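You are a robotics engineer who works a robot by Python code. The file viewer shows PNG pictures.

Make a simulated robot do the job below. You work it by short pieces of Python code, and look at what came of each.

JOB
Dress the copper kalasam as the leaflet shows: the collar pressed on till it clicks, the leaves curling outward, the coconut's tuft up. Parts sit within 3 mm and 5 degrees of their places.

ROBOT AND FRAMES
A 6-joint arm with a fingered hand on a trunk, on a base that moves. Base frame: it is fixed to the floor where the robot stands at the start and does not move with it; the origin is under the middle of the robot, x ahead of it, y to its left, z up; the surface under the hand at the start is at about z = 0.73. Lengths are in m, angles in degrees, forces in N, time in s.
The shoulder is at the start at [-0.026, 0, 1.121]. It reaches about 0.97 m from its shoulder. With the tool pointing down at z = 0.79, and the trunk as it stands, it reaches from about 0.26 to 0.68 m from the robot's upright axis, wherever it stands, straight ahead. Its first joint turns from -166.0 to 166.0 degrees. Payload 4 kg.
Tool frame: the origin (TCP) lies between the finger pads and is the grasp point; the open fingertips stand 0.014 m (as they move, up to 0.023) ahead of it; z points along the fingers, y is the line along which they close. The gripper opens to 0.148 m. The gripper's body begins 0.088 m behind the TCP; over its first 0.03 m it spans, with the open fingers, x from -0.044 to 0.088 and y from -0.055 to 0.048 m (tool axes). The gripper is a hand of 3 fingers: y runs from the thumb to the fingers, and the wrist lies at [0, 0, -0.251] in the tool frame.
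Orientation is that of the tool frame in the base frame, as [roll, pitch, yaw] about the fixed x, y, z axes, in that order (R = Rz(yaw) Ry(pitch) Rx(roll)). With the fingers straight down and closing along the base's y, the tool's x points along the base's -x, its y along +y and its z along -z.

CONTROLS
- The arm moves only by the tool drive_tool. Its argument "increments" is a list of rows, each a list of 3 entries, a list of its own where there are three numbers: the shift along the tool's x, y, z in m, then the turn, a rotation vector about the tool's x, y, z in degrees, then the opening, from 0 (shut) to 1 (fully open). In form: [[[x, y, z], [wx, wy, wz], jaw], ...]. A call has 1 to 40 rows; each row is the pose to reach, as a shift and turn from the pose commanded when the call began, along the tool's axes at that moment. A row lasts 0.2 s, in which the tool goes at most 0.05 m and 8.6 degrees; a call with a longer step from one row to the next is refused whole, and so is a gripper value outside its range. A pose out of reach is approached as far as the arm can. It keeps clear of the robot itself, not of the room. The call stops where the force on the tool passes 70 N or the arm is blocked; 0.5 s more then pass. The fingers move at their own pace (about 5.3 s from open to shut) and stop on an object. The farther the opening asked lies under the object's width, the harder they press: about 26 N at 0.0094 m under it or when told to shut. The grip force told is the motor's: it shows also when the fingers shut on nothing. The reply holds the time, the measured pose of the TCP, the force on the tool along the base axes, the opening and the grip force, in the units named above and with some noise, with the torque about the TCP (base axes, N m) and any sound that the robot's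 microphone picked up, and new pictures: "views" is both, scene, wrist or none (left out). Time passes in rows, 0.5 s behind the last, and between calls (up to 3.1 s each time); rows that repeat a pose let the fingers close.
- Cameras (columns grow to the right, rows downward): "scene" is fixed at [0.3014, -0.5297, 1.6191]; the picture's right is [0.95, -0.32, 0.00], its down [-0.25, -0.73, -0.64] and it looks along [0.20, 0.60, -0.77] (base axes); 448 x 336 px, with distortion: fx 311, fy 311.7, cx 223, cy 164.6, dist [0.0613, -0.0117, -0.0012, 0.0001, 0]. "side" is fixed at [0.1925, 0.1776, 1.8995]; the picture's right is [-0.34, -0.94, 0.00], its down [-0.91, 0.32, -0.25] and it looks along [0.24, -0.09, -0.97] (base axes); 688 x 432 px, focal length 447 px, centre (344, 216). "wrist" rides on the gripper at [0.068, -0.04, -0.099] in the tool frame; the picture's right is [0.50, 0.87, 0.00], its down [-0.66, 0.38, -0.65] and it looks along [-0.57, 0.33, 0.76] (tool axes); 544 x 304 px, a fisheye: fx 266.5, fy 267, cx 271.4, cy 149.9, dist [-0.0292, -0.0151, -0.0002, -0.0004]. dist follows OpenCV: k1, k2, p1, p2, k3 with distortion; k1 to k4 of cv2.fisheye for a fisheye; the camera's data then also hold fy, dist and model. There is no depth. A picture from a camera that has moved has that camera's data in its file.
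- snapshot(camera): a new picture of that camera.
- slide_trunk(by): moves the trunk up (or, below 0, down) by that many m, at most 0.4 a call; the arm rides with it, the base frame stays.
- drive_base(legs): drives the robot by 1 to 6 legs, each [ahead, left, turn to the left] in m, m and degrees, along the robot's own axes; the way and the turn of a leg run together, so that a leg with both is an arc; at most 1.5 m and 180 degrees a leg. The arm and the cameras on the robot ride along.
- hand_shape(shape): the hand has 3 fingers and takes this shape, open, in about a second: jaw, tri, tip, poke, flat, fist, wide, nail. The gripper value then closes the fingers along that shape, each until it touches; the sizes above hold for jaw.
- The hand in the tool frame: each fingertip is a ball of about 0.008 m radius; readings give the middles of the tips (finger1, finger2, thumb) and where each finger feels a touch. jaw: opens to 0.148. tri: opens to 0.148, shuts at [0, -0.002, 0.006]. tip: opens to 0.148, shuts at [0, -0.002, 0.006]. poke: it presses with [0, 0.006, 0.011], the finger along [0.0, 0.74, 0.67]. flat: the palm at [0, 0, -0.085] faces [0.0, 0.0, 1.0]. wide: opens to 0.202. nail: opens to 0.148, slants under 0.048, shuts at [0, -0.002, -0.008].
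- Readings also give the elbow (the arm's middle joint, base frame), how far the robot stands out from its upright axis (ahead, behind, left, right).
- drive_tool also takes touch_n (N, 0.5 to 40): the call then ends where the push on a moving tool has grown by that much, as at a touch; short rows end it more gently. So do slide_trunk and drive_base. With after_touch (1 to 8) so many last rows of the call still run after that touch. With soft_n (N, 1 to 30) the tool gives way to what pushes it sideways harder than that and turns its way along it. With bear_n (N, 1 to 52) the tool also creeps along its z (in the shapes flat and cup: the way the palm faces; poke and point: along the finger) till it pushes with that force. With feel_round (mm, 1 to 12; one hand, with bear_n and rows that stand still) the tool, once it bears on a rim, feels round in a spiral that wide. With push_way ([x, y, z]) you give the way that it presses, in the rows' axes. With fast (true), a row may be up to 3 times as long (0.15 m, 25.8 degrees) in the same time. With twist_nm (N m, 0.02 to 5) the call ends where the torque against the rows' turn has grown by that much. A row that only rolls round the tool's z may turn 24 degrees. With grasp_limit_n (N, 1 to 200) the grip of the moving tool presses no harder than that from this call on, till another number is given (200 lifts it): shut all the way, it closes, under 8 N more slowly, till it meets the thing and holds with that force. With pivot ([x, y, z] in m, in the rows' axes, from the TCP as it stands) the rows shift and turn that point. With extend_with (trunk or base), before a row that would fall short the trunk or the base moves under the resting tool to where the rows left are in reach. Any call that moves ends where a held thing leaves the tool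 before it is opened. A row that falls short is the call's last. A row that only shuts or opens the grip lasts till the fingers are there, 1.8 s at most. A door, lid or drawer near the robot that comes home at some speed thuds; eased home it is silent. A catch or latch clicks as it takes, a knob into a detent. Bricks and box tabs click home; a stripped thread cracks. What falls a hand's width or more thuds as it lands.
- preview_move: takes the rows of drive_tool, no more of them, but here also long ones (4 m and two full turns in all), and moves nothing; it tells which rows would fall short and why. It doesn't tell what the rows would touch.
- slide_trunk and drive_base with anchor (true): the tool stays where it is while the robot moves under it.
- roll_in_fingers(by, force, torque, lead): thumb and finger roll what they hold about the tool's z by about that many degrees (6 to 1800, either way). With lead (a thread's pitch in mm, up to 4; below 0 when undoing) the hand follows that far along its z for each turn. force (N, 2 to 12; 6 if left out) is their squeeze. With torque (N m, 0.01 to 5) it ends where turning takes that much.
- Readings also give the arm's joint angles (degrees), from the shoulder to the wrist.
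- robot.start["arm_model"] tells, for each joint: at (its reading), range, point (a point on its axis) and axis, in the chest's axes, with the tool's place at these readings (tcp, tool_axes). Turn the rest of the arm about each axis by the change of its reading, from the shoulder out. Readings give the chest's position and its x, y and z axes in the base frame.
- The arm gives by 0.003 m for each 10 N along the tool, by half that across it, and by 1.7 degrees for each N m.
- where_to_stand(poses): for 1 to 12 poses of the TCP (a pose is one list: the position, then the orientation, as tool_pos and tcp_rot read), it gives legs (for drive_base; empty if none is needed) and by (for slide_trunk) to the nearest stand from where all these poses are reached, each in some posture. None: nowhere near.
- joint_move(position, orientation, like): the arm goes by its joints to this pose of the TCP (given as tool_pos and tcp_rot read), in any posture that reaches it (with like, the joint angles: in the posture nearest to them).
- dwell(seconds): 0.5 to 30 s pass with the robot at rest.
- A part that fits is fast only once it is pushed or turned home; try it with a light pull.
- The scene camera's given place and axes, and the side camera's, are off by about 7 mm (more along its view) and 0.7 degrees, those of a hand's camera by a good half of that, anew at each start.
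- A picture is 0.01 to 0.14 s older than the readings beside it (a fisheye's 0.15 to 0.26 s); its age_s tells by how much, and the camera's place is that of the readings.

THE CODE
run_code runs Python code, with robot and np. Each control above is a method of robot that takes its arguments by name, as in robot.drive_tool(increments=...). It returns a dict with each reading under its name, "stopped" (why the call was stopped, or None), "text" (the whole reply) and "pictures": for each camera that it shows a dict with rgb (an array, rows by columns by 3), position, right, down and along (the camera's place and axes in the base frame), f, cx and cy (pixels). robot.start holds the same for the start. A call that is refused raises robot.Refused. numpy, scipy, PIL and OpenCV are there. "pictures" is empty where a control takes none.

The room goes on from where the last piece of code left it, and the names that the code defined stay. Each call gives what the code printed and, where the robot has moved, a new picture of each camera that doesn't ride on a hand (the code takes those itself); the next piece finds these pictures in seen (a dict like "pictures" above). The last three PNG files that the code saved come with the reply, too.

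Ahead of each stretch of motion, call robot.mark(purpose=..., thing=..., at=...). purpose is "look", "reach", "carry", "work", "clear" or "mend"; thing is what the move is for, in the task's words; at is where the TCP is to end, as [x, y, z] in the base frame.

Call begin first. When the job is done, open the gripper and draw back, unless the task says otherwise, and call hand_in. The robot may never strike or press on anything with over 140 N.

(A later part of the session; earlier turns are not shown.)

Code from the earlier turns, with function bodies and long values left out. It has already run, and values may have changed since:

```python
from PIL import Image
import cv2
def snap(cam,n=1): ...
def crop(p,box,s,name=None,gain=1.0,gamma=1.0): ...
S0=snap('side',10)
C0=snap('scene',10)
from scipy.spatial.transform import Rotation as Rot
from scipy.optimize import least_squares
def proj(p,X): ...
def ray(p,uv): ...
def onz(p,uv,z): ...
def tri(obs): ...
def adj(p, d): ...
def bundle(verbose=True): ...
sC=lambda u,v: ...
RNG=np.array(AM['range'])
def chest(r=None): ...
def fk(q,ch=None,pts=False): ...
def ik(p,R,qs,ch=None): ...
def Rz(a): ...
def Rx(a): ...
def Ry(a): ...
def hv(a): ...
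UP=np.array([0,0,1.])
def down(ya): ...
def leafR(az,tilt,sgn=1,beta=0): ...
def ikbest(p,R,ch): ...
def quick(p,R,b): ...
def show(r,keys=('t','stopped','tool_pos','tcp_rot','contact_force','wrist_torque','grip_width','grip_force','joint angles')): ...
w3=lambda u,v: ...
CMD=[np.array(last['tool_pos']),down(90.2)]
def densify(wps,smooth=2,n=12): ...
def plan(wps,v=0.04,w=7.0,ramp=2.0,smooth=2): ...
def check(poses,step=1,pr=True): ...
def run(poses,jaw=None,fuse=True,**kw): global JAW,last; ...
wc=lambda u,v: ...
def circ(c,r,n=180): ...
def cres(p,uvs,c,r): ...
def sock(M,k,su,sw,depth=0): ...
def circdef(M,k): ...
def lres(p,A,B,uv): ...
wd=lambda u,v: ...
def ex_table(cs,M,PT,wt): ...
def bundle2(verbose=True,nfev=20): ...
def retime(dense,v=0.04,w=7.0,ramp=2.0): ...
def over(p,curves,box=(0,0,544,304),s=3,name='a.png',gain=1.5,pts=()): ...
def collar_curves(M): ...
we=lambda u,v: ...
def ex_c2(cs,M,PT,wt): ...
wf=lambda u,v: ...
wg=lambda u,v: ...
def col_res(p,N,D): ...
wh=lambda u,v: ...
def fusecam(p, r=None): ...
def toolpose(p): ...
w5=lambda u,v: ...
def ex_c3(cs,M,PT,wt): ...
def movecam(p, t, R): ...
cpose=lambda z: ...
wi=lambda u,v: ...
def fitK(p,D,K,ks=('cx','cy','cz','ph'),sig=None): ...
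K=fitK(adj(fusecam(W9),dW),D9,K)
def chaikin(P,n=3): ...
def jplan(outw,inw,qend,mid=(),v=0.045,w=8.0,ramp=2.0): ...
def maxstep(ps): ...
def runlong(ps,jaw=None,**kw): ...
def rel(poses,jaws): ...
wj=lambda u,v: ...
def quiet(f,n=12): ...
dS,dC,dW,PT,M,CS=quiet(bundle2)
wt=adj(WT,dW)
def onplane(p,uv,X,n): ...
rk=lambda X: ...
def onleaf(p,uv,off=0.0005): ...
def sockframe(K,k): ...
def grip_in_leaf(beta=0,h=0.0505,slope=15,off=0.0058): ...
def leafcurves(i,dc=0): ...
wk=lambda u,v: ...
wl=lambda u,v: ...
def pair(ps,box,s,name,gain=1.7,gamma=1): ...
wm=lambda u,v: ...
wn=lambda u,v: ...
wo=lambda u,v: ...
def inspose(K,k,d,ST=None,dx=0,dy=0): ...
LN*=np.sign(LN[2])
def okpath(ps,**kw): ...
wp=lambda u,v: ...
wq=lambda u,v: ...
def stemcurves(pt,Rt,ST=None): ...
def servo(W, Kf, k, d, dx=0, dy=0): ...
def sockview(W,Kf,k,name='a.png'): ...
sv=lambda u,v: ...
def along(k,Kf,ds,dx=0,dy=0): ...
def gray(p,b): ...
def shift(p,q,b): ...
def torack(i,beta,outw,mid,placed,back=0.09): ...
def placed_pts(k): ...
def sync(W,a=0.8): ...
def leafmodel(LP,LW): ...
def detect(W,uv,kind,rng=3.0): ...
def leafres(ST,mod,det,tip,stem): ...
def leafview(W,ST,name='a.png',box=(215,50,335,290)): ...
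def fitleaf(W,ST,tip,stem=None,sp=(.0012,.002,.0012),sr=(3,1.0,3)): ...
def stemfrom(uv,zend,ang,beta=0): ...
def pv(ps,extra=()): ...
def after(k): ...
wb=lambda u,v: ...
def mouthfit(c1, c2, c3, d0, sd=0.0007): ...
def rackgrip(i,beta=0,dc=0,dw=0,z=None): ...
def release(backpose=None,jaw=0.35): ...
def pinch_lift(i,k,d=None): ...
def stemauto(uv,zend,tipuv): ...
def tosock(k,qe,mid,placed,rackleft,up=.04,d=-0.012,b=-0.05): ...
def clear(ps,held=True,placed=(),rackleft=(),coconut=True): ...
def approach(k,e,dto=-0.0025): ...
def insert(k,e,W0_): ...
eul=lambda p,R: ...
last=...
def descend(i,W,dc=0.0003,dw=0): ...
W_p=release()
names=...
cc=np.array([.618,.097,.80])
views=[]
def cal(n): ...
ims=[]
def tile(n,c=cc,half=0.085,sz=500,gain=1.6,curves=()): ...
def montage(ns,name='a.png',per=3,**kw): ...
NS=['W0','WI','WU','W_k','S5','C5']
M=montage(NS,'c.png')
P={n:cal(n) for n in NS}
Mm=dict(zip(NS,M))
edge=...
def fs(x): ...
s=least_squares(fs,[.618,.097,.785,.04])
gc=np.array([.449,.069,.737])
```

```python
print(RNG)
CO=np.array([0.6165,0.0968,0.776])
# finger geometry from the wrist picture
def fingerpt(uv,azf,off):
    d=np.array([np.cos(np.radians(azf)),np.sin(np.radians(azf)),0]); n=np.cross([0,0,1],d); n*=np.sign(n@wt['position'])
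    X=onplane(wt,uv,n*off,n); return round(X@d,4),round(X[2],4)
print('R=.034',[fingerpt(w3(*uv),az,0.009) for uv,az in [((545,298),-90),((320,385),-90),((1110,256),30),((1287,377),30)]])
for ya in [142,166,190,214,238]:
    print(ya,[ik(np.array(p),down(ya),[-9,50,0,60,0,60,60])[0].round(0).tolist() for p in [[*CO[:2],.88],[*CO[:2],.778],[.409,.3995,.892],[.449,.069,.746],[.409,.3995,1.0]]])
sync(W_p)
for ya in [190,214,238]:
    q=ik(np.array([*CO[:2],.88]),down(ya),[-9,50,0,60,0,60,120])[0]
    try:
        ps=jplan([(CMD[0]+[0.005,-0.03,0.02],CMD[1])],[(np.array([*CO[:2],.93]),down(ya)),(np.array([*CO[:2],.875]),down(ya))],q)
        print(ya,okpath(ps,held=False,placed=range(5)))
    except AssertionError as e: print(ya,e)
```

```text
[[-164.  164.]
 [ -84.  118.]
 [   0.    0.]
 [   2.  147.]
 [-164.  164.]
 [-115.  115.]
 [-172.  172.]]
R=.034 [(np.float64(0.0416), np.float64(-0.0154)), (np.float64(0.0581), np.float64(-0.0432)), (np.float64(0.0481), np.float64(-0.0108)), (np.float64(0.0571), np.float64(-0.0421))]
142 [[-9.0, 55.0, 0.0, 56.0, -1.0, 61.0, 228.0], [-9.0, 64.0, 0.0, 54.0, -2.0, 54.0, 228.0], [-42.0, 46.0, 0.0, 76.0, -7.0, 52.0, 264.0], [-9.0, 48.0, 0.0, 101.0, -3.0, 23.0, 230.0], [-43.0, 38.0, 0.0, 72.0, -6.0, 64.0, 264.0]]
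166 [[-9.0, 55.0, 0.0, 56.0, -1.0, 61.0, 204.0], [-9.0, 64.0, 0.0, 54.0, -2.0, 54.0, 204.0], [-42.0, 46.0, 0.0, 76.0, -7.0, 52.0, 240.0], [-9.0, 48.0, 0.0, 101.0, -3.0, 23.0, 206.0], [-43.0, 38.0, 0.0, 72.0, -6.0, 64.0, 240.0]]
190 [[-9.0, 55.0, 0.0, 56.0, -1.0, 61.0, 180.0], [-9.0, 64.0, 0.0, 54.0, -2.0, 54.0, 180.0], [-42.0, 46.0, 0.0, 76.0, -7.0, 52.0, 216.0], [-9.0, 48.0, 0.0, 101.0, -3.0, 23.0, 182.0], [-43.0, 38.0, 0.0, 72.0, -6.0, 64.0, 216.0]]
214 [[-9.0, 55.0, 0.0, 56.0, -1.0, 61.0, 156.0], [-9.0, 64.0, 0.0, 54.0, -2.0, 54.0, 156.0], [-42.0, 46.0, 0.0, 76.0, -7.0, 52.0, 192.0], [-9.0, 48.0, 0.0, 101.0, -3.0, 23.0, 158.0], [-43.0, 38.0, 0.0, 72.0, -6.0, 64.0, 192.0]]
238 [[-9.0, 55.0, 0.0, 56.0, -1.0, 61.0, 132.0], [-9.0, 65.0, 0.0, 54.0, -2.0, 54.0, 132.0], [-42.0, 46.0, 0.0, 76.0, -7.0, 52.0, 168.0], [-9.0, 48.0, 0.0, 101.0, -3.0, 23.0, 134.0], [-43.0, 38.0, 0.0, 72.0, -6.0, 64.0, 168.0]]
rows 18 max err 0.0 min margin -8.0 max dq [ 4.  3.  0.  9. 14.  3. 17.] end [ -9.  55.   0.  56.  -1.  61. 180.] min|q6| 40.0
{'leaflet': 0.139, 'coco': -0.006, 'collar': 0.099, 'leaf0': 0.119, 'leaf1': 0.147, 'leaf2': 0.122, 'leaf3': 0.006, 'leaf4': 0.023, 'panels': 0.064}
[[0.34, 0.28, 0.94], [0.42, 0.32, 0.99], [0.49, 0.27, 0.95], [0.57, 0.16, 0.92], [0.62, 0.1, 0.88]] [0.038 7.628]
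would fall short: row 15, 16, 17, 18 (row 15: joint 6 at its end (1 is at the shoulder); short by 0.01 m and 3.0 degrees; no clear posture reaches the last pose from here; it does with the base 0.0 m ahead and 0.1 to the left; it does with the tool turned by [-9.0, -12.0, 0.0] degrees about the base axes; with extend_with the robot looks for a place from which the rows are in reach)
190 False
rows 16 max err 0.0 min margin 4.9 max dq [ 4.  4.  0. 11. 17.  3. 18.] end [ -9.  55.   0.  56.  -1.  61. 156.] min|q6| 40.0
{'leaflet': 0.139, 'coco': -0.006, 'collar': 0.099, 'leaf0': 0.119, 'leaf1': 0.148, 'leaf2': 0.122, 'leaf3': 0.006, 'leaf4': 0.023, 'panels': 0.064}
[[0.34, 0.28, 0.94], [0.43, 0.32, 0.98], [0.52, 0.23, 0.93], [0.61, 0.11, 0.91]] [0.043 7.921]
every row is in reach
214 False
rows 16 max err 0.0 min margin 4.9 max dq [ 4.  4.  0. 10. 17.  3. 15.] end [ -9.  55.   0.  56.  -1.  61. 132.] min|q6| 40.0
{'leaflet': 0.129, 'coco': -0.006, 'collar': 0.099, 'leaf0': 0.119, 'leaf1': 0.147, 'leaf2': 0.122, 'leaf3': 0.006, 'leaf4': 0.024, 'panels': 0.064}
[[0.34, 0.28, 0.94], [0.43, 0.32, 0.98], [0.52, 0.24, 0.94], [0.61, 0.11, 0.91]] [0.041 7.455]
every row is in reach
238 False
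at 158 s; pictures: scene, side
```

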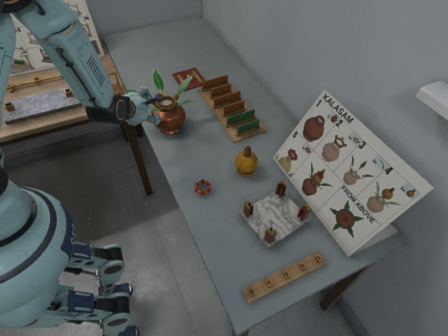

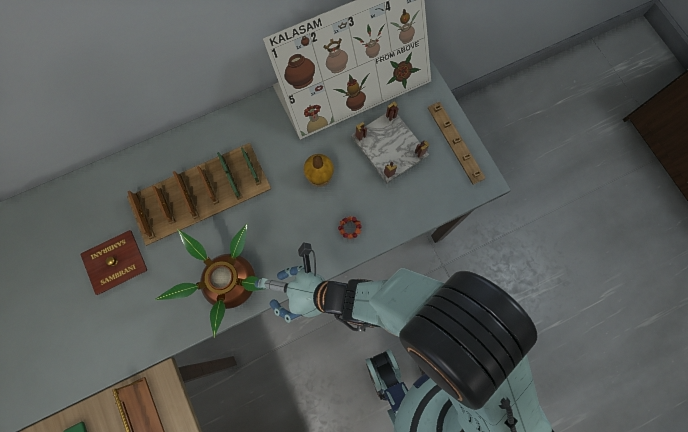

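```python
def handballs(jaw):
    R=0.008+0.0735*jaw; out=[]
    for az in (-90,30,150):
        d=np.array([np.cos(np.radians(az)),np.sin(np.radians(az)),0])
        k=(0.082-R)/0.048
        for r,z,rr in [(R,.006,.009),(R+.004+.008*k,-.014,.011),(R+.002+.022*k,-.043,.013)]: out.append((d*r+[0,0,z],rr))
    return out+[(np.array(c),r) for c,r in [([0,0,-.135],.05),([.068,-.04,-.11],.03),([0,0,-.18],.045),([0,0,-.251],.06)]]
def clear2(ps,jaws,coco=None,extra=()):
    out={}; pl={k:np.array(placed_pts(k)) for k in range(5)}
    for (p,R),j in zip(ps,jaws):
        for c,r in handballs(j)+list(extra):
            X=p+R@np.array(c); d={'leaflet':(X-PT['lfBL'])@LN-r}
            if coco is not None: d['coco']=min(np.hypot(np.linalg.norm(X[:2]-coco[:2]),max(0,X[2]-coco[2]-.07))-.012,np.linalg.norm(X-coco)-.04)-r
            if X[0]>.53 and X[1]>.19: d['panels']=X[2]-r-.795
            d['collar']=np.hypot(max(0,np.hypot(X[0]-K['cx'],X[1]-K['cy'])-.055),max(0,X[2]-.866))-r
            for k in pl: d['leaf%d'%k]=np.linalg.norm(X-pl[k],axis=1).min()-r-.014
            for k,v in d.items(): out[k]=min(out.get(k,9),round(float(v),3))
    print(out); return out
print(np.array(placed_pts(3)).round(3))
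Rg=down(238)
def slerp(Ra,Rb,a): return Rot.from_rotvec(a*Rot.from_matrix(Rb@Ra.T).as_rotvec()).as_matrix()@Ra
ps=plan([(CMD[0]+[0.005,-0.035,0.025],slerp(CMD[1],Rg,.03)),(np.array([.50,.16,.965]),slerp(CMD[1],Rg,.65)),(np.array([*CO[:2],.94]),Rg),(np.array([*CO[:2],.875]),Rg)],v=0.036,w=7)
jw=list(np.clip(0.35+(np.arange(len(ps))-1)*0.04,0.35,0.75))
Q=check(ps); print(Q[:,:7].round(0)); print(maxstep(ps)); pv(ps); clear2(ps,jw,CO)
```

```text
[[0.381 0.356 0.863]
 [0.377 0.349 0.871]
 [0.372 0.341 0.879]
 [0.367 0.333 0.887]
 [0.362 0.325 0.893]
 [0.356 0.315 0.9  ]
 [0.349 0.306 0.906]
 [0.343 0.295 0.911]]
rows 15 max err 0.0 min margin 4.8 max dq [ 4.  7.  0. 12. 29.  8. 28.] end [ -9.  55.   0.  56.  -1.  61. 132.] min|q6| 22.0
[[-25.  21.   0. 142. 143.  39.   5.]
 [-21.  16.   0. 142. 134.  36.  11.]
 [-17.  15.   0. 137. 118.  28.  25.]
 [-16.  15.   0. 130.  95.  23.  48.]
 [-14.  17.   0. 122.  66.  22.  75.]
 [-13.  20.   0. 114.  42.  25.  99.]
 [-12.  24.   0. 105.  26.  31. 113.]
 [-12.  28.   0.  96.  16.  38. 122.]
 [-11.  33.   0.  86.   9.  46. 127.]
 [-10.  39.   0.  75.   4.  54. 130.]
 [-10.  46.   0.  63.   1.  61. 131.]
 [ -9.  52.   0.  56.  -1.  64. 132.]
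 [ -9.  54.   0.  56.  -1.  62. 132.]
 [ -9.  55.   0.  56.  -1.  61. 132.]
 [ -9.  55.   0.  56.  -1.  61. 132.]]
(np.float64(0.033928824454625126), np.float64(5.710695720173823))
every row is in reach
{'leaflet': 0.128, 'coco': 0.046, 'collar': 0.103, 'leaf0': 0.165, 'leaf1': 0.166, 'leaf2': 0.114, 'leaf3': 0.016, 'leaf4': 0.084, 'panels': 0.164}
at 158 s; pictures: scene, side
```

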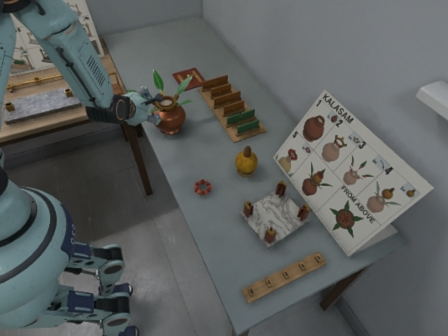

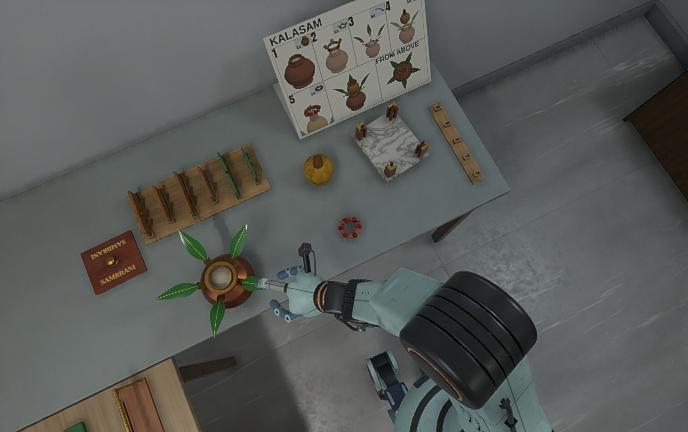

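```python
q=ik(np.array([*CO[:2],.88]),Rg,[-9,50,0,60,0,60,120])[0]
ps=jplan([(CMD[0]+[0.005,-0.035,0.025],CMD[1])],[(np.array([*CO[:2],.935]),Rg),(np.array([*CO[:2],.87]),Rg)],q,mid=[[-13,24,0,112,60,37,76]],v=0.034,w=7)
jw=list(np.clip(0.35+(np.arange(len(ps))-1)*0.037,0.35,0.75))
Q=check(ps); ms=maxstep(ps); print(ms,[p.round(3).tolist() for p,R in ps[::2]]); cl=clear2(ps,jw,CO)
if pv(ps) and min(cl.values())>0.01 and ms[1]<8.6:
    robot.mark(purpose='reach',thing='coconut',at=[0.6165,0.0968,0.779])
    run(ps,jw); W_q=snap('wrist',12); W_q['r']=last; sync(W_q)
    def sphere_outline(p,c,r):
        v=c-p['position']; D=np.linalg.norm(v); v=v/D; a=np.cross(v,[0,1,0.3]); a/=np.linalg.norm(a); b=np.cross(v,a); t=np.linspace(0,2*np.pi,121)[:,None]
        return c-v*r*r/D+r*np.sqrt(1-(r/D)**2)*(a*np.cos(t)+b*np.sin(t))
    def cocurves(p,c,ax=UP): return [sphere_outline(p,c,.039),np.array([c,c+ax*.081]),circ(c+ax*.036,.012),circ([c[0],c[1],.7303],.031)]
    p=cal('W_q'); over(p,cocurves(p,CO),(0,0,544,304),3,'a.png',1.4)
```

```text
rows 16 max err 0.0 min margin 4.9 max dq [ 4.  4.  0. 10. 22.  4. 20.] end [ -9.  55.   0.  56.  -1.  61. 132.] min|q6| 38.0
(np.float64(0.03354002710322148), np.float64(6.812889425805663)) [[0.335, 0.279, 0.94], [0.364, 0.273, 0.971], [0.422, 0.262, 0.968], [0.482, 0.234, 0.957], [0.534, 0.195, 0.944], [0.579, 0.147, 0.931], [0.615, 0.1, 0.906], [0.617, 0.097, 0.87]]
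{'leaflet': 0.125, 'coco': 0.045, 'collar': 0.103, 'leaf0': 0.15, 'leaf1': 0.166, 'leaf2': 0.114, 'leaf3': 0.016, 'leaf4': 0.05, 'panels': 0.13}
every row is in reach
t 161.7 stop None pos [0.6157 0.0953 0.8703] err mm [-0.8 -1.5  0.3] deg [ 0.11  0.17 -0.3 ] F [0.5, 0.2, 0.7] T [-0.01, 0.01, 0.02] w 0.1085 gf 0.1
    fingertips: [[0.0553, 0.0321, 0.006], [-0.0543, 0.0307, 0.0063], [-0.0006, -0.063, 0.0054]]
    joint angles: [-9.2, 55.1, 0.0, 56.7, -1.4, 60.5, 132.2]
    joints allow a turn about the tool's z of: [40.0, -300.0]
at 162 s; pictures: scene, side, a.png
```

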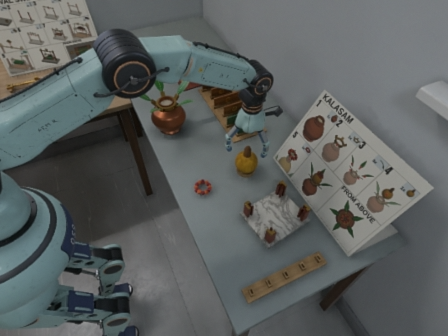

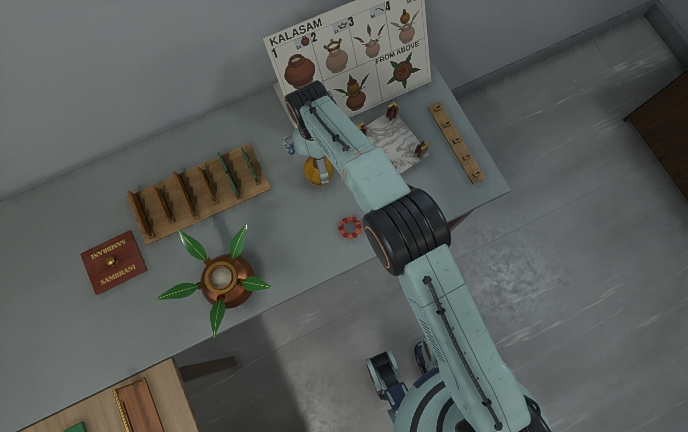

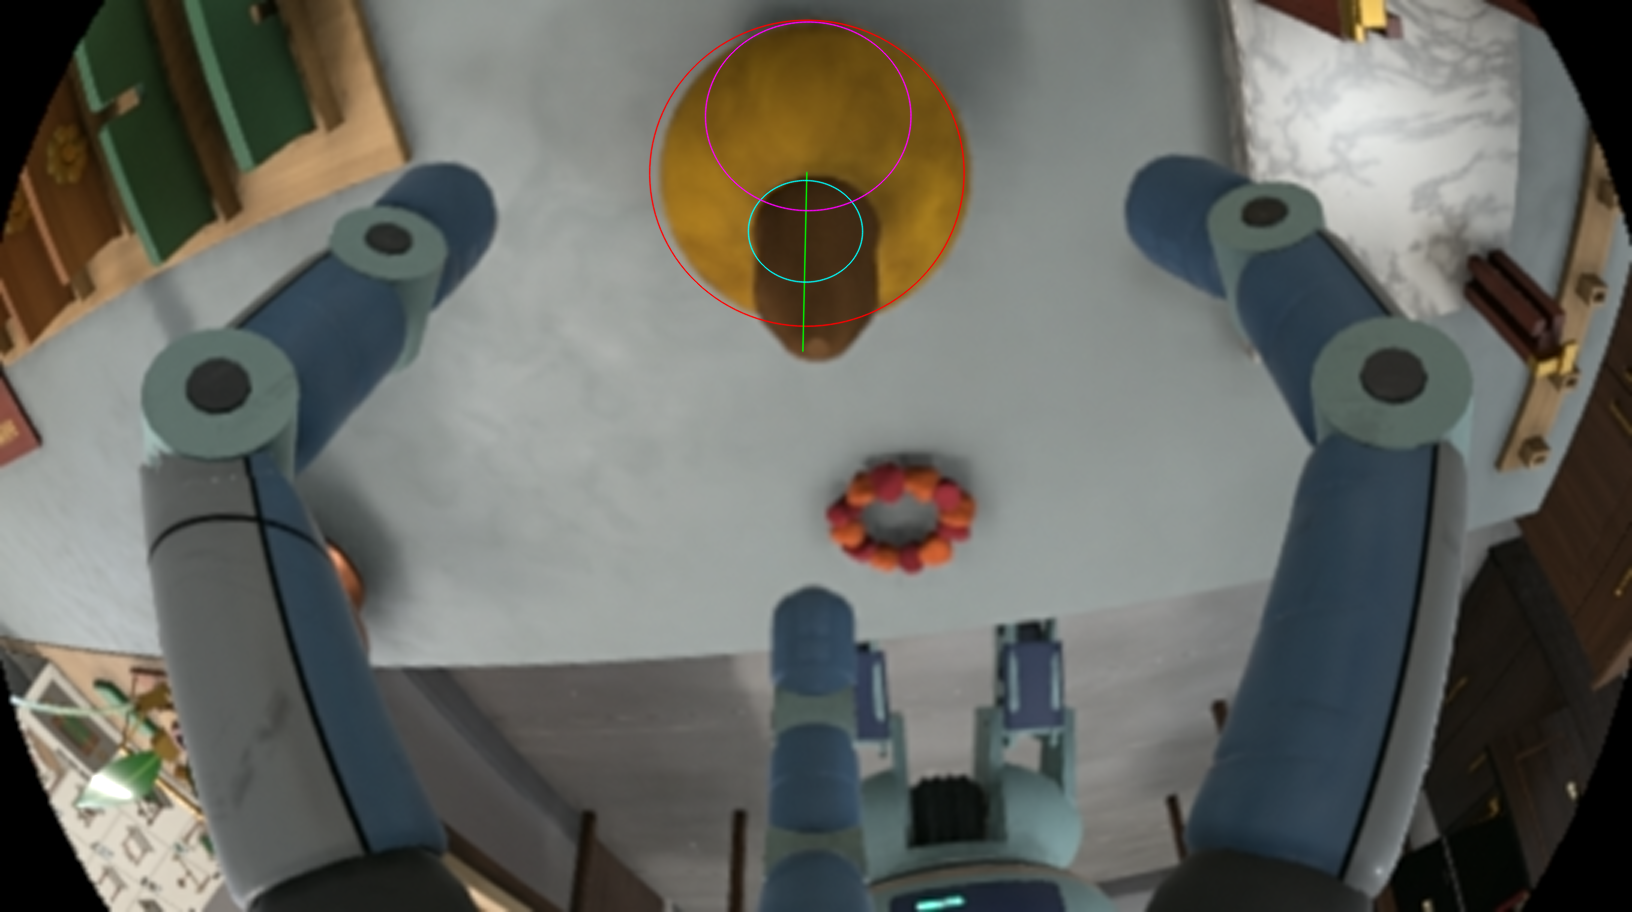

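```python
from scipy.ndimage import map_coordinates
def radial_edge(p,c_uv,r0,r1,angs,fn):
    im=fn(p['rgbf']); out=[]
    for a in angs:
        d=np.array([np.cos(np.radians(a)),np.sin(np.radians(a))]); rs=np.arange(r0,r1,.1); uv=c_uv+rs[:,None]*d
        v=map_coordinates(im,[uv[:,1],uv[:,0]],order=3,mode='nearest'); g=np.convolve(np.gradient(v),np.ones(9)/9,'same'); out.append(uv[np.argmin(g)])
    return np.array(out)
p=cal('W_q'); c0=w3(815,175)
E=radial_edge(W_q,c0,44,60,list(range(-60,55,10))+list(range(130,245,10)),lambda a:-a[...,2])
def fs2(x): return np.r_[[(np.linalg.norm(np.cross(x[:3]-p['position'],ray(p,uv)))-x[3])*1000/.2 for uv in E],(x[2]-.776)/.0015,(x[3]-.039)/.001]
s=least_squares(fs2,[*CO,.039]); print(s.x,s.fun.round(1))
print('tip',onz(p,w3(817,347),.856),'tuft base',onz(p,w3(817,230),.812))
S6=snap('side',16); C6_=snap('scene',16)
pc=np.array([K['cx'],K['cy'],.87])
montage(['S6','C6_'],'a.png',per=2,c=pc,half=0.16,sz=800,curves=[np.array(placed_pts(k)) for k in range(5)])
crop(W_q,(270,145,332,197),16,'b.png',1.5)
```

```text
[0.6159 0.0948 0.7758 0.0385] [-0.7  0.1 -0.2 -0.2  1.1  0.1 -0.7 -0.4  0.2  0.2  0.4 -0.2 -0.5  0.7 -0.3 -0.4 -0.3  0.5 -0.2  0.6 -0.3  0.1  0.2 -0.  -0.1 -0.5]
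tip [0.6165 0.0944 0.856 ] tuft base [0.6169 0.0943 0.812 ]
at 162 s; pictures: a.png, b.png
```

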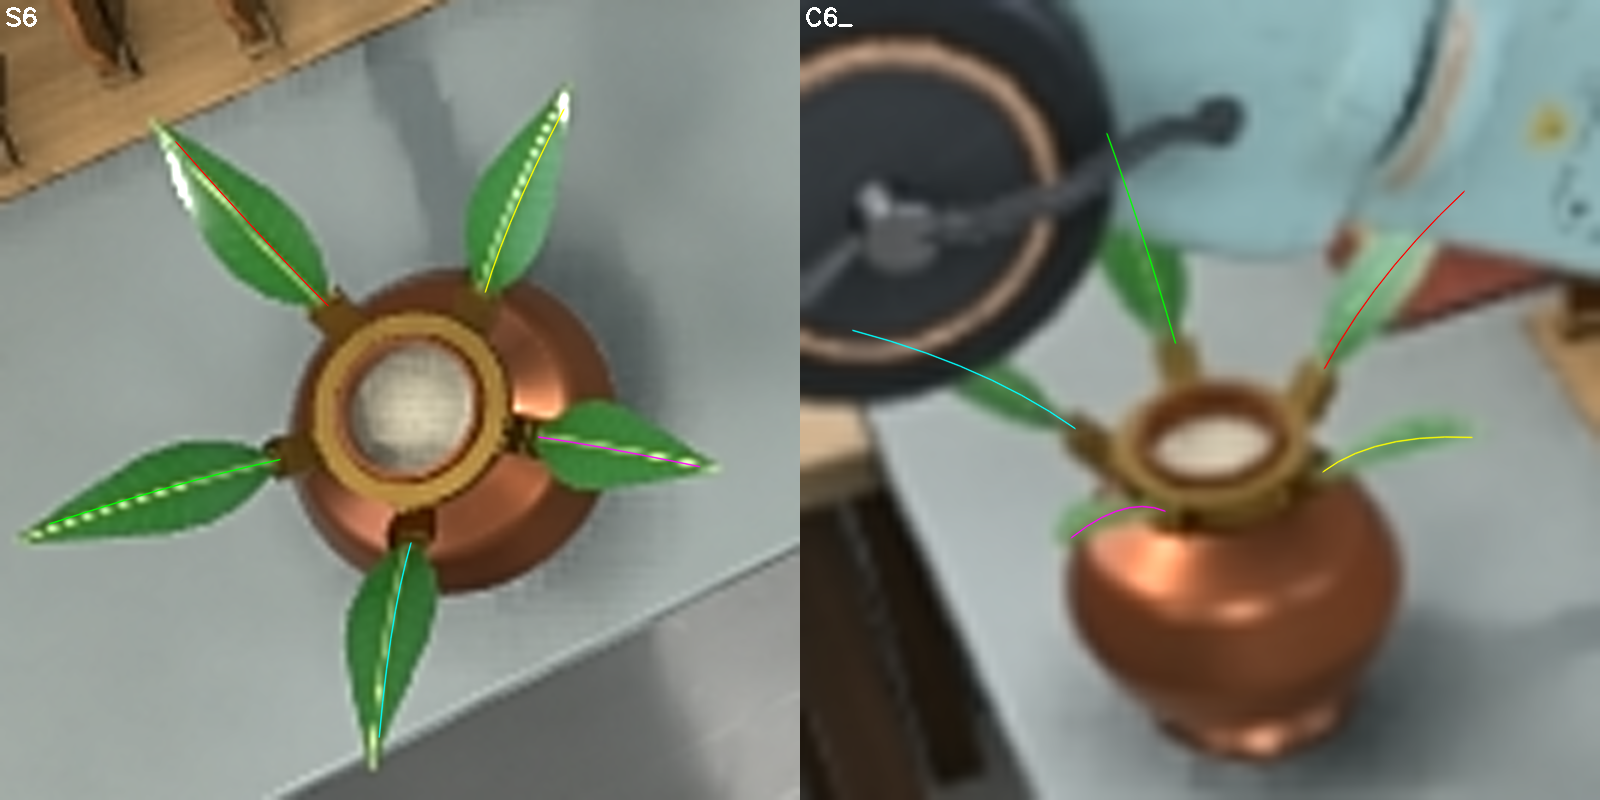

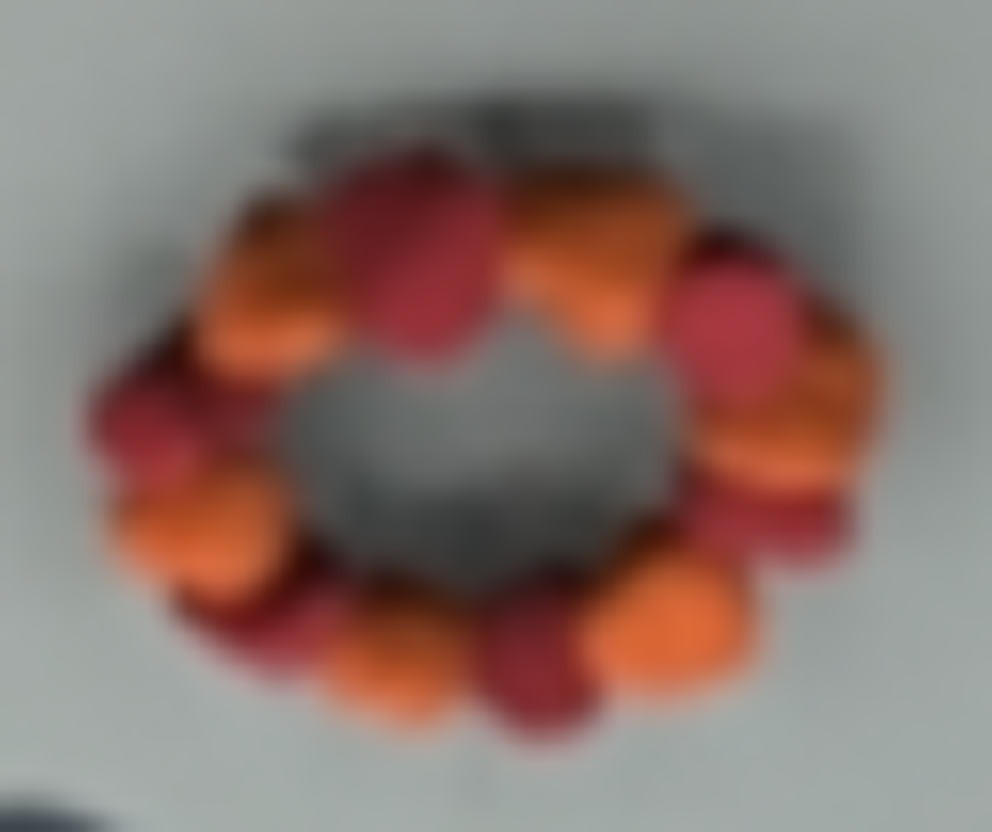

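```python
CO=np.array([0.6161,0.0947,0.776])
ps=plan([(np.array([*CO[:2],.85]),Rg),(np.array([*CO[:2],.7795]),Rg)],v=0.018,ramp=2); ps.append(ps[-1])
jw=list(np.linspace(.75,.64,len(ps)))
check(ps)
if pv(ps):
    run(ps,jw); W_r=snap('wrist',12); W_r['r']=last
    p=cal('W_r'); over(p,cocurves(p,CO),(0,0,544,304),3,'a.png',1.6)
    C7=snap('scene',12); crop(C7,(215,115,285,185),12,'b.png',1.5)
```

```text
rows 10 max err 0.0 min margin 39.9 max dq [0. 2. 0. 1. 0. 1. 0.] end [ -9.  64.   0.  54.  -1.  54. 132.] min|q6| 54.0
every row is in reach
t 164.2 stop None pos [0.6173 0.0928 0.7808] err mm [ 1.2 -1.9  1.3] deg [-0.24 -0.2  -0.  ] F [0.5, 0.8, 0.6] T [0.0, -0.02, 0.02] w 0.0937 gf 0.2
    fingertips: [[0.046, 0.0268, 0.0057], [-0.0462, 0.0264, 0.006], [0.0001, -0.0533, 0.0067]]
    joint angles: [-8.9, 64.0, 0.0, 54.0, -2.0, 54.1, 132.1]
    joints allow a turn about the tool's z of: [40.0, -300.0]
at 164 s; pictures: scene, side, a.png, b.png
```

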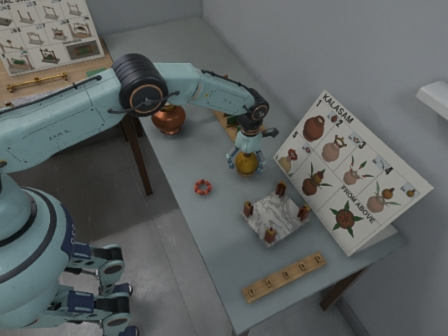

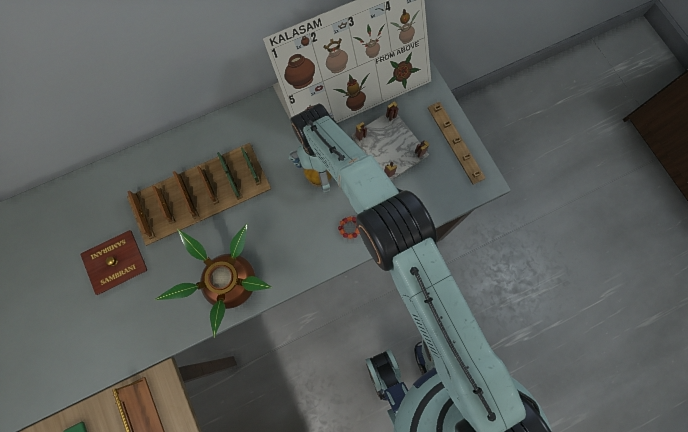

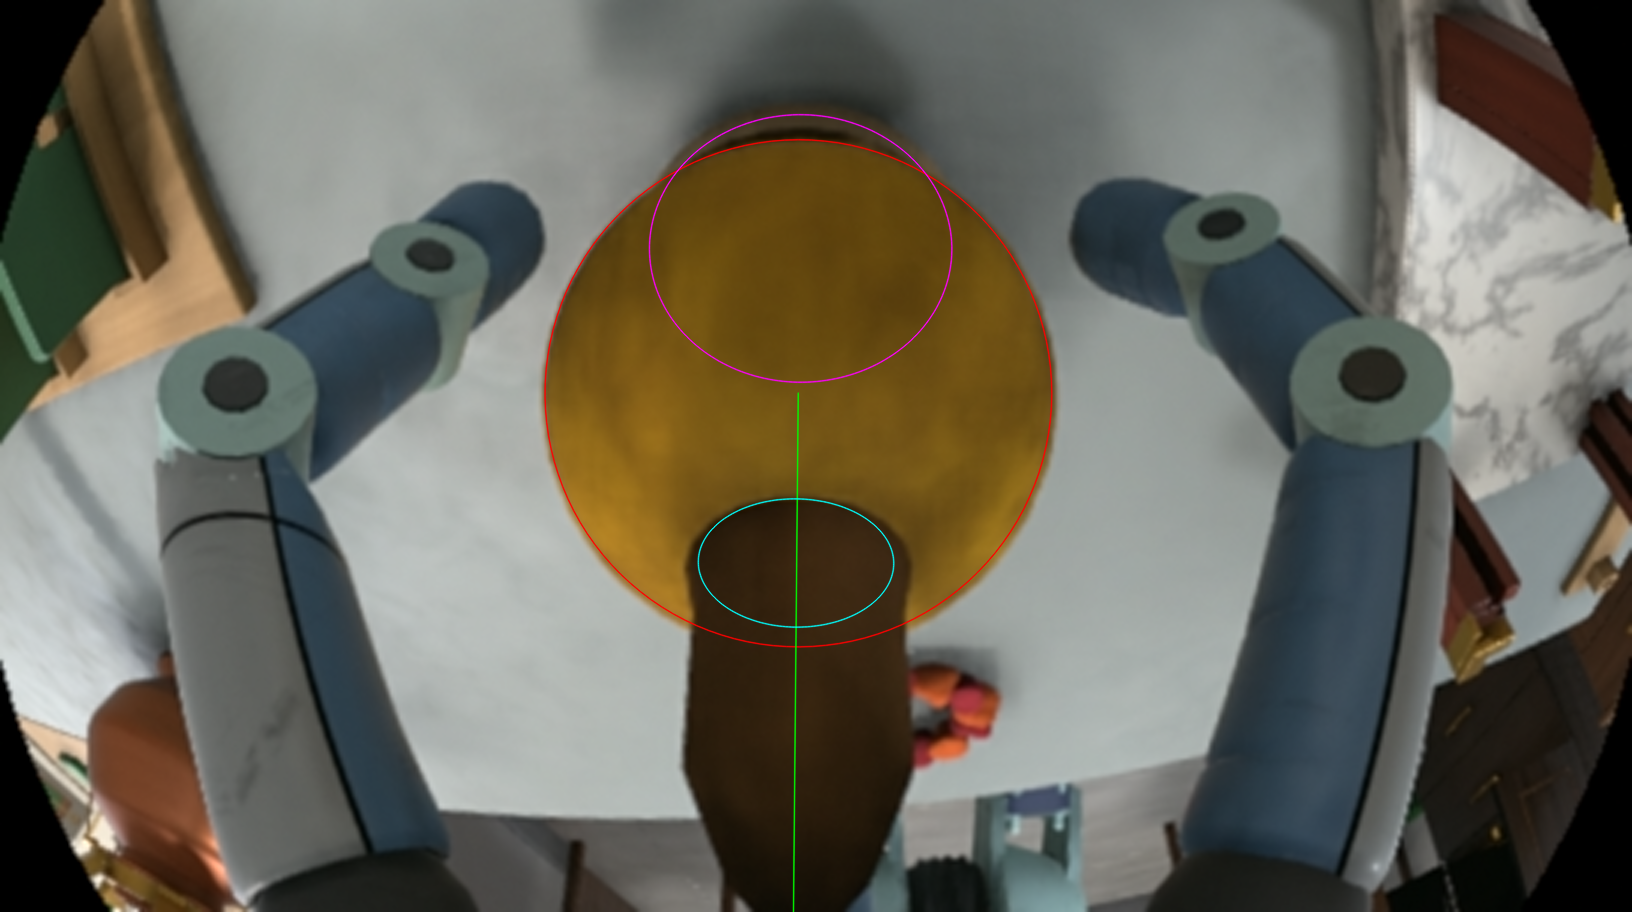

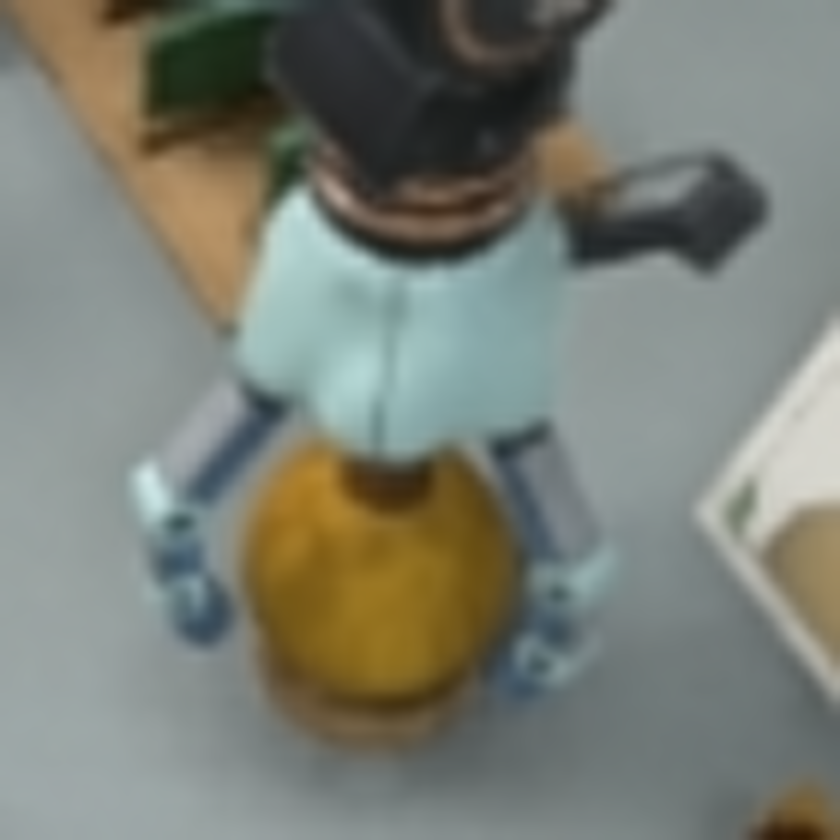

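```python
pt,Rt=toolpose(fusecam(W_r)); ct=Rt.T@(CO-pt); print('coconut in tool',ct,'tool',pt, 'CMD',CMD[0])
d=CO-pt; d[2]=0.7795-pt[2]; print(d)
if np.linalg.norm(d)<.004:
    g=(CMD[0]+d,CMD[1].copy())
    run([g,g,g,g],[0.62,0.0,0.0,0.0],grasp_limit_n=14,fuse=False); W_s=snap('wrist',12); W_s['r']=last
    p=cal('W_s'); over(p,cocurves(p,CO),(0,0,544,304),3,'a.png',1.6)
```

```text
coconut in tool [-0.0018 -0.0013  0.0045] tool [0.6169 0.0927 0.7805] CMD [0.6166 0.0939 0.78  ]
[-0.0008  0.002  -0.001 ]
t 165.9 stop None pos [0.6161 0.095  0.7781] err mm [ 0.3 -1.  -0.9] deg [-0.15 -0.12 -0.  ] F [0.6, -0.4, -0.3] T [-0.04, -0.02, 0.01] w 0.0738 gf 14.8
    mean force: [0.43, -0.16, -0.13]
    fingertips: [[0.04, 0.0232, 0.0065], [-0.0393, 0.0216, 0.0057], [-0.0005, -0.0445, 0.0053]]
    touch: [[0.0346, 0.0201, 0.0052], [-0.0335, 0.0201, 0.0042], [-0.0004, -0.038, 0.0046]]
    joint angles: [-9.1, 64.2, 0.0, 54.1, -2.0, 53.9, 132.3]
    joints allow a turn about the tool's z of: [40.0, -300.0]
at 166 s; pictures: scene, side, a.png
```

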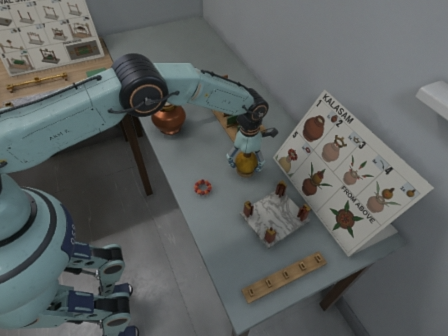

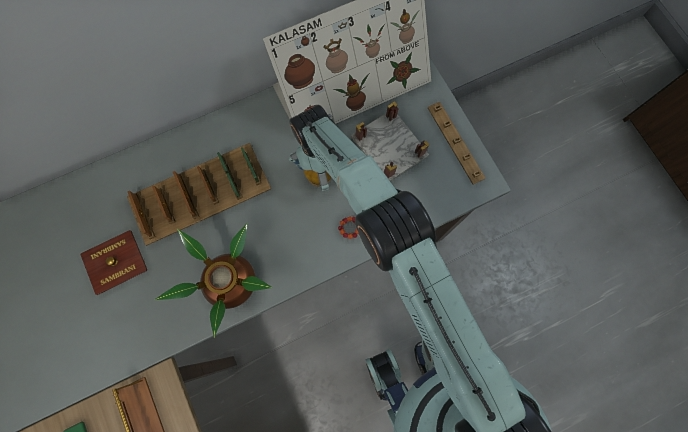

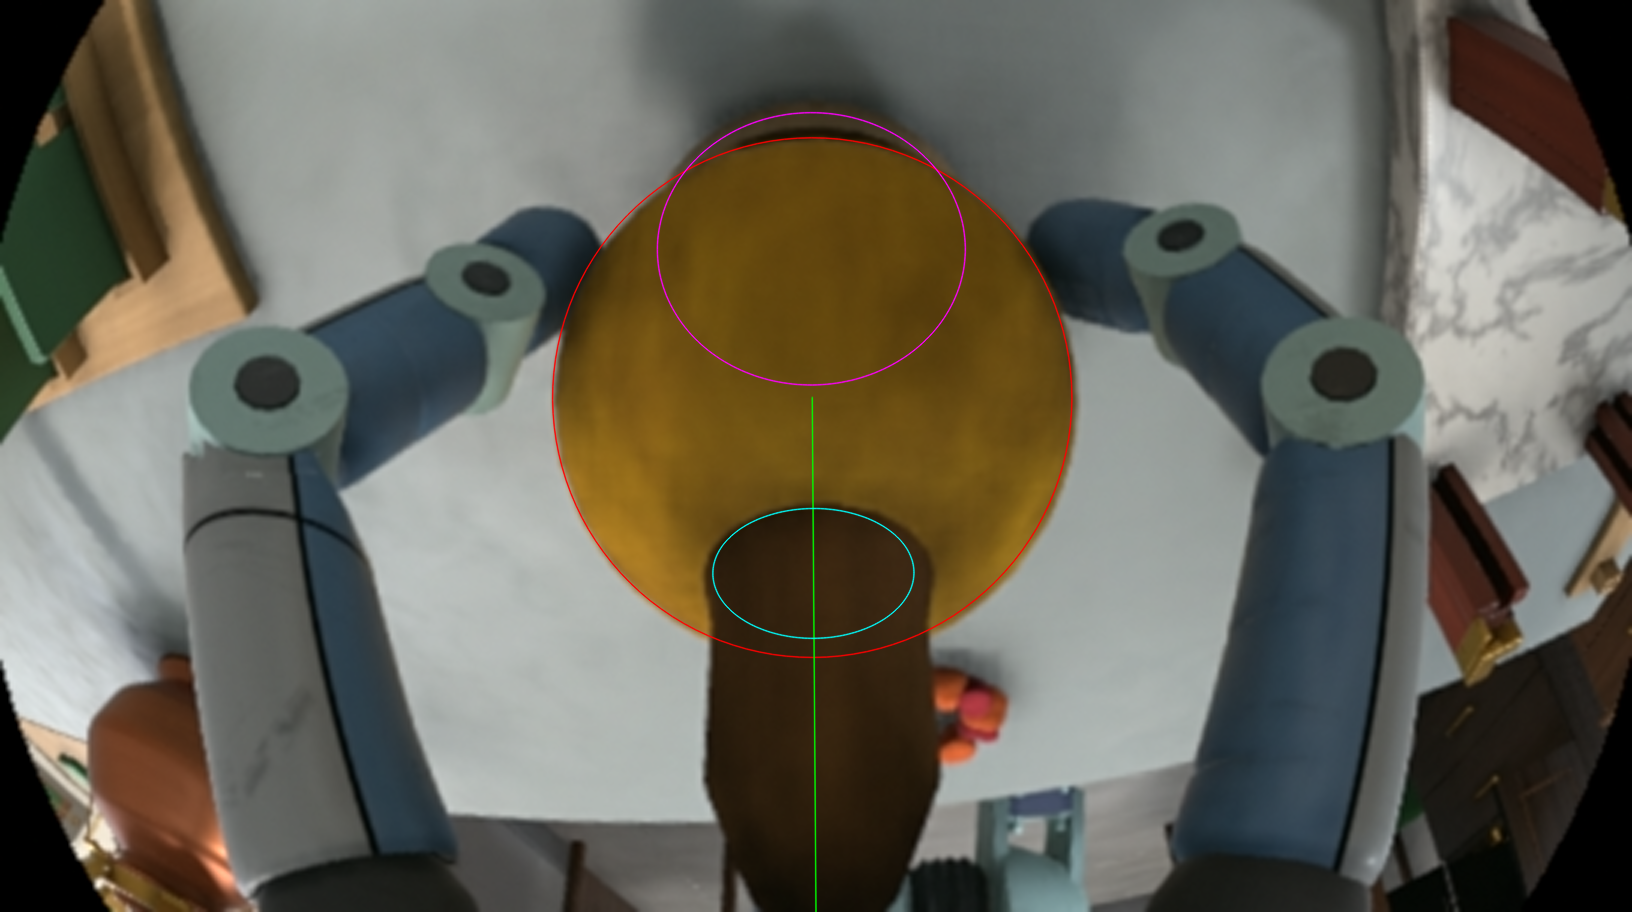

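```python
pt,Rt=toolpose(fusecam(W_s)); ct=Rt.T@(CO-pt); print('coconut in tool',ct)
PC=np.array([K['px'],K['py']]); Rp=down(262)
ps=plan([(CMD[0]+[0,0,.06],CMD[1]),(np.array([.60,.12,.97]),slerp(CMD[1],Rp,.2)),(np.array([.51,.25,1.02]),slerp(CMD[1],Rp,.6)),(np.array([*PC,1.02]),Rp),(np.array([*PC,.968]),Rp)],v=0.033,w=6,ramp=3.5); ps.append(ps[-1])
Q=check(ps); ms=maxstep(ps); print(ms,[p.round(3).tolist() for p,R in ps]); cl=clear2(ps,[.52]*len(ps),None,[([0,0,.003],.04)])
if pv(ps) and min(cl.values())>0.012:
    robot.mark(purpose='carry',thing='coconut',at=[float(PC[0]),float(PC[1]),0.892])
    run(ps); W_t=snap('wrist',12); W_t['r']=last; sync(W_t)
    p=cal('W_t'); pt,Rt=toolpose(fusecam(W_t)); over(p,cocurves(p,pt+Rt@ct)[:3]+collar_curves(K),(0,0,544,304),3,'a.png',1.6)
    crop(W_t,(195,0,350,90),10,'b.png',2.0)
```

```text
coconut in tool [ 0.0003 -0.      0.0018]
rows 24 max err 0.0 min margin 28.0 max dq [3. 3. 0. 2. 0. 2. 1.] end [-43.  40.   0.  74.  -6.  60. 144.] min|q6| 54.0
(np.float64(0.0311641988265195), np.float64(1.805556258344687)) [[0.616, 0.096, 0.781], [0.616, 0.096, 0.793], [0.616, 0.096, 0.818], [0.614, 0.099, 0.849], [0.611, 0.103, 0.88], [0.607, 0.109, 0.91], [0.599, 0.121, 0.938], [0.588, 0.137, 0.962], [0.574, 0.157, 0.98], [0.558, 0.18, 0.993], [0.541, 0.205, 1.002], [0.524, 0.23, 1.009], [0.507, 0.255, 1.013], [0.489, 0.281, 1.017], [0.472, 0.307, 1.019], [0.454, 0.333, 1.02], [0.437, 0.358, 1.02], [0.42, 0.384, 1.019], [0.41, 0.398, 1.001], [0.409, 0.399, 0.982], [0.409, 0.399, 0.972], [0.409, 0.399, 0.968], [0.409, 0.399, 0.968], [0.409, 0.399, 0.968]]
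{'leaflet': 0.085, 'collar': 0.059, 'leaf0': 0.056, 'leaf1': 0.056, 'leaf2': 0.056, 'leaf3': 0.056, 'leaf4': 0.052, 'panels': 0.164}
every row is in reach
t 171.0 stop None pos [0.4092 0.4003 0.9667] err mm [ 0.1  0.9 -1.3] deg [-0.09  0.11 -0.1 ] F [1.0, -0.1, -2.6] T [0.02, -0.01, 0.0] w 0.0738 gf 13.5
    fingertips: [[0.04, 0.0232, 0.0065], [-0.0381, 0.0238, 0.0062], [-0.0005, -0.0445, 0.0053]]
    touch: [[0.0342, 0.0207, 0.005], [-0.0343, 0.0204, 0.0047], [-0.0001, -0.0393, 0.0049]]
    joint angles: [-43.2, 39.9, 0.0, 74.0, -6.2, 60.6, 144.2]
    joints allow a turn about the tool's z of: [20.0, -310.0]
at 171 s; pictures: scene, side, a.png, b.png
```

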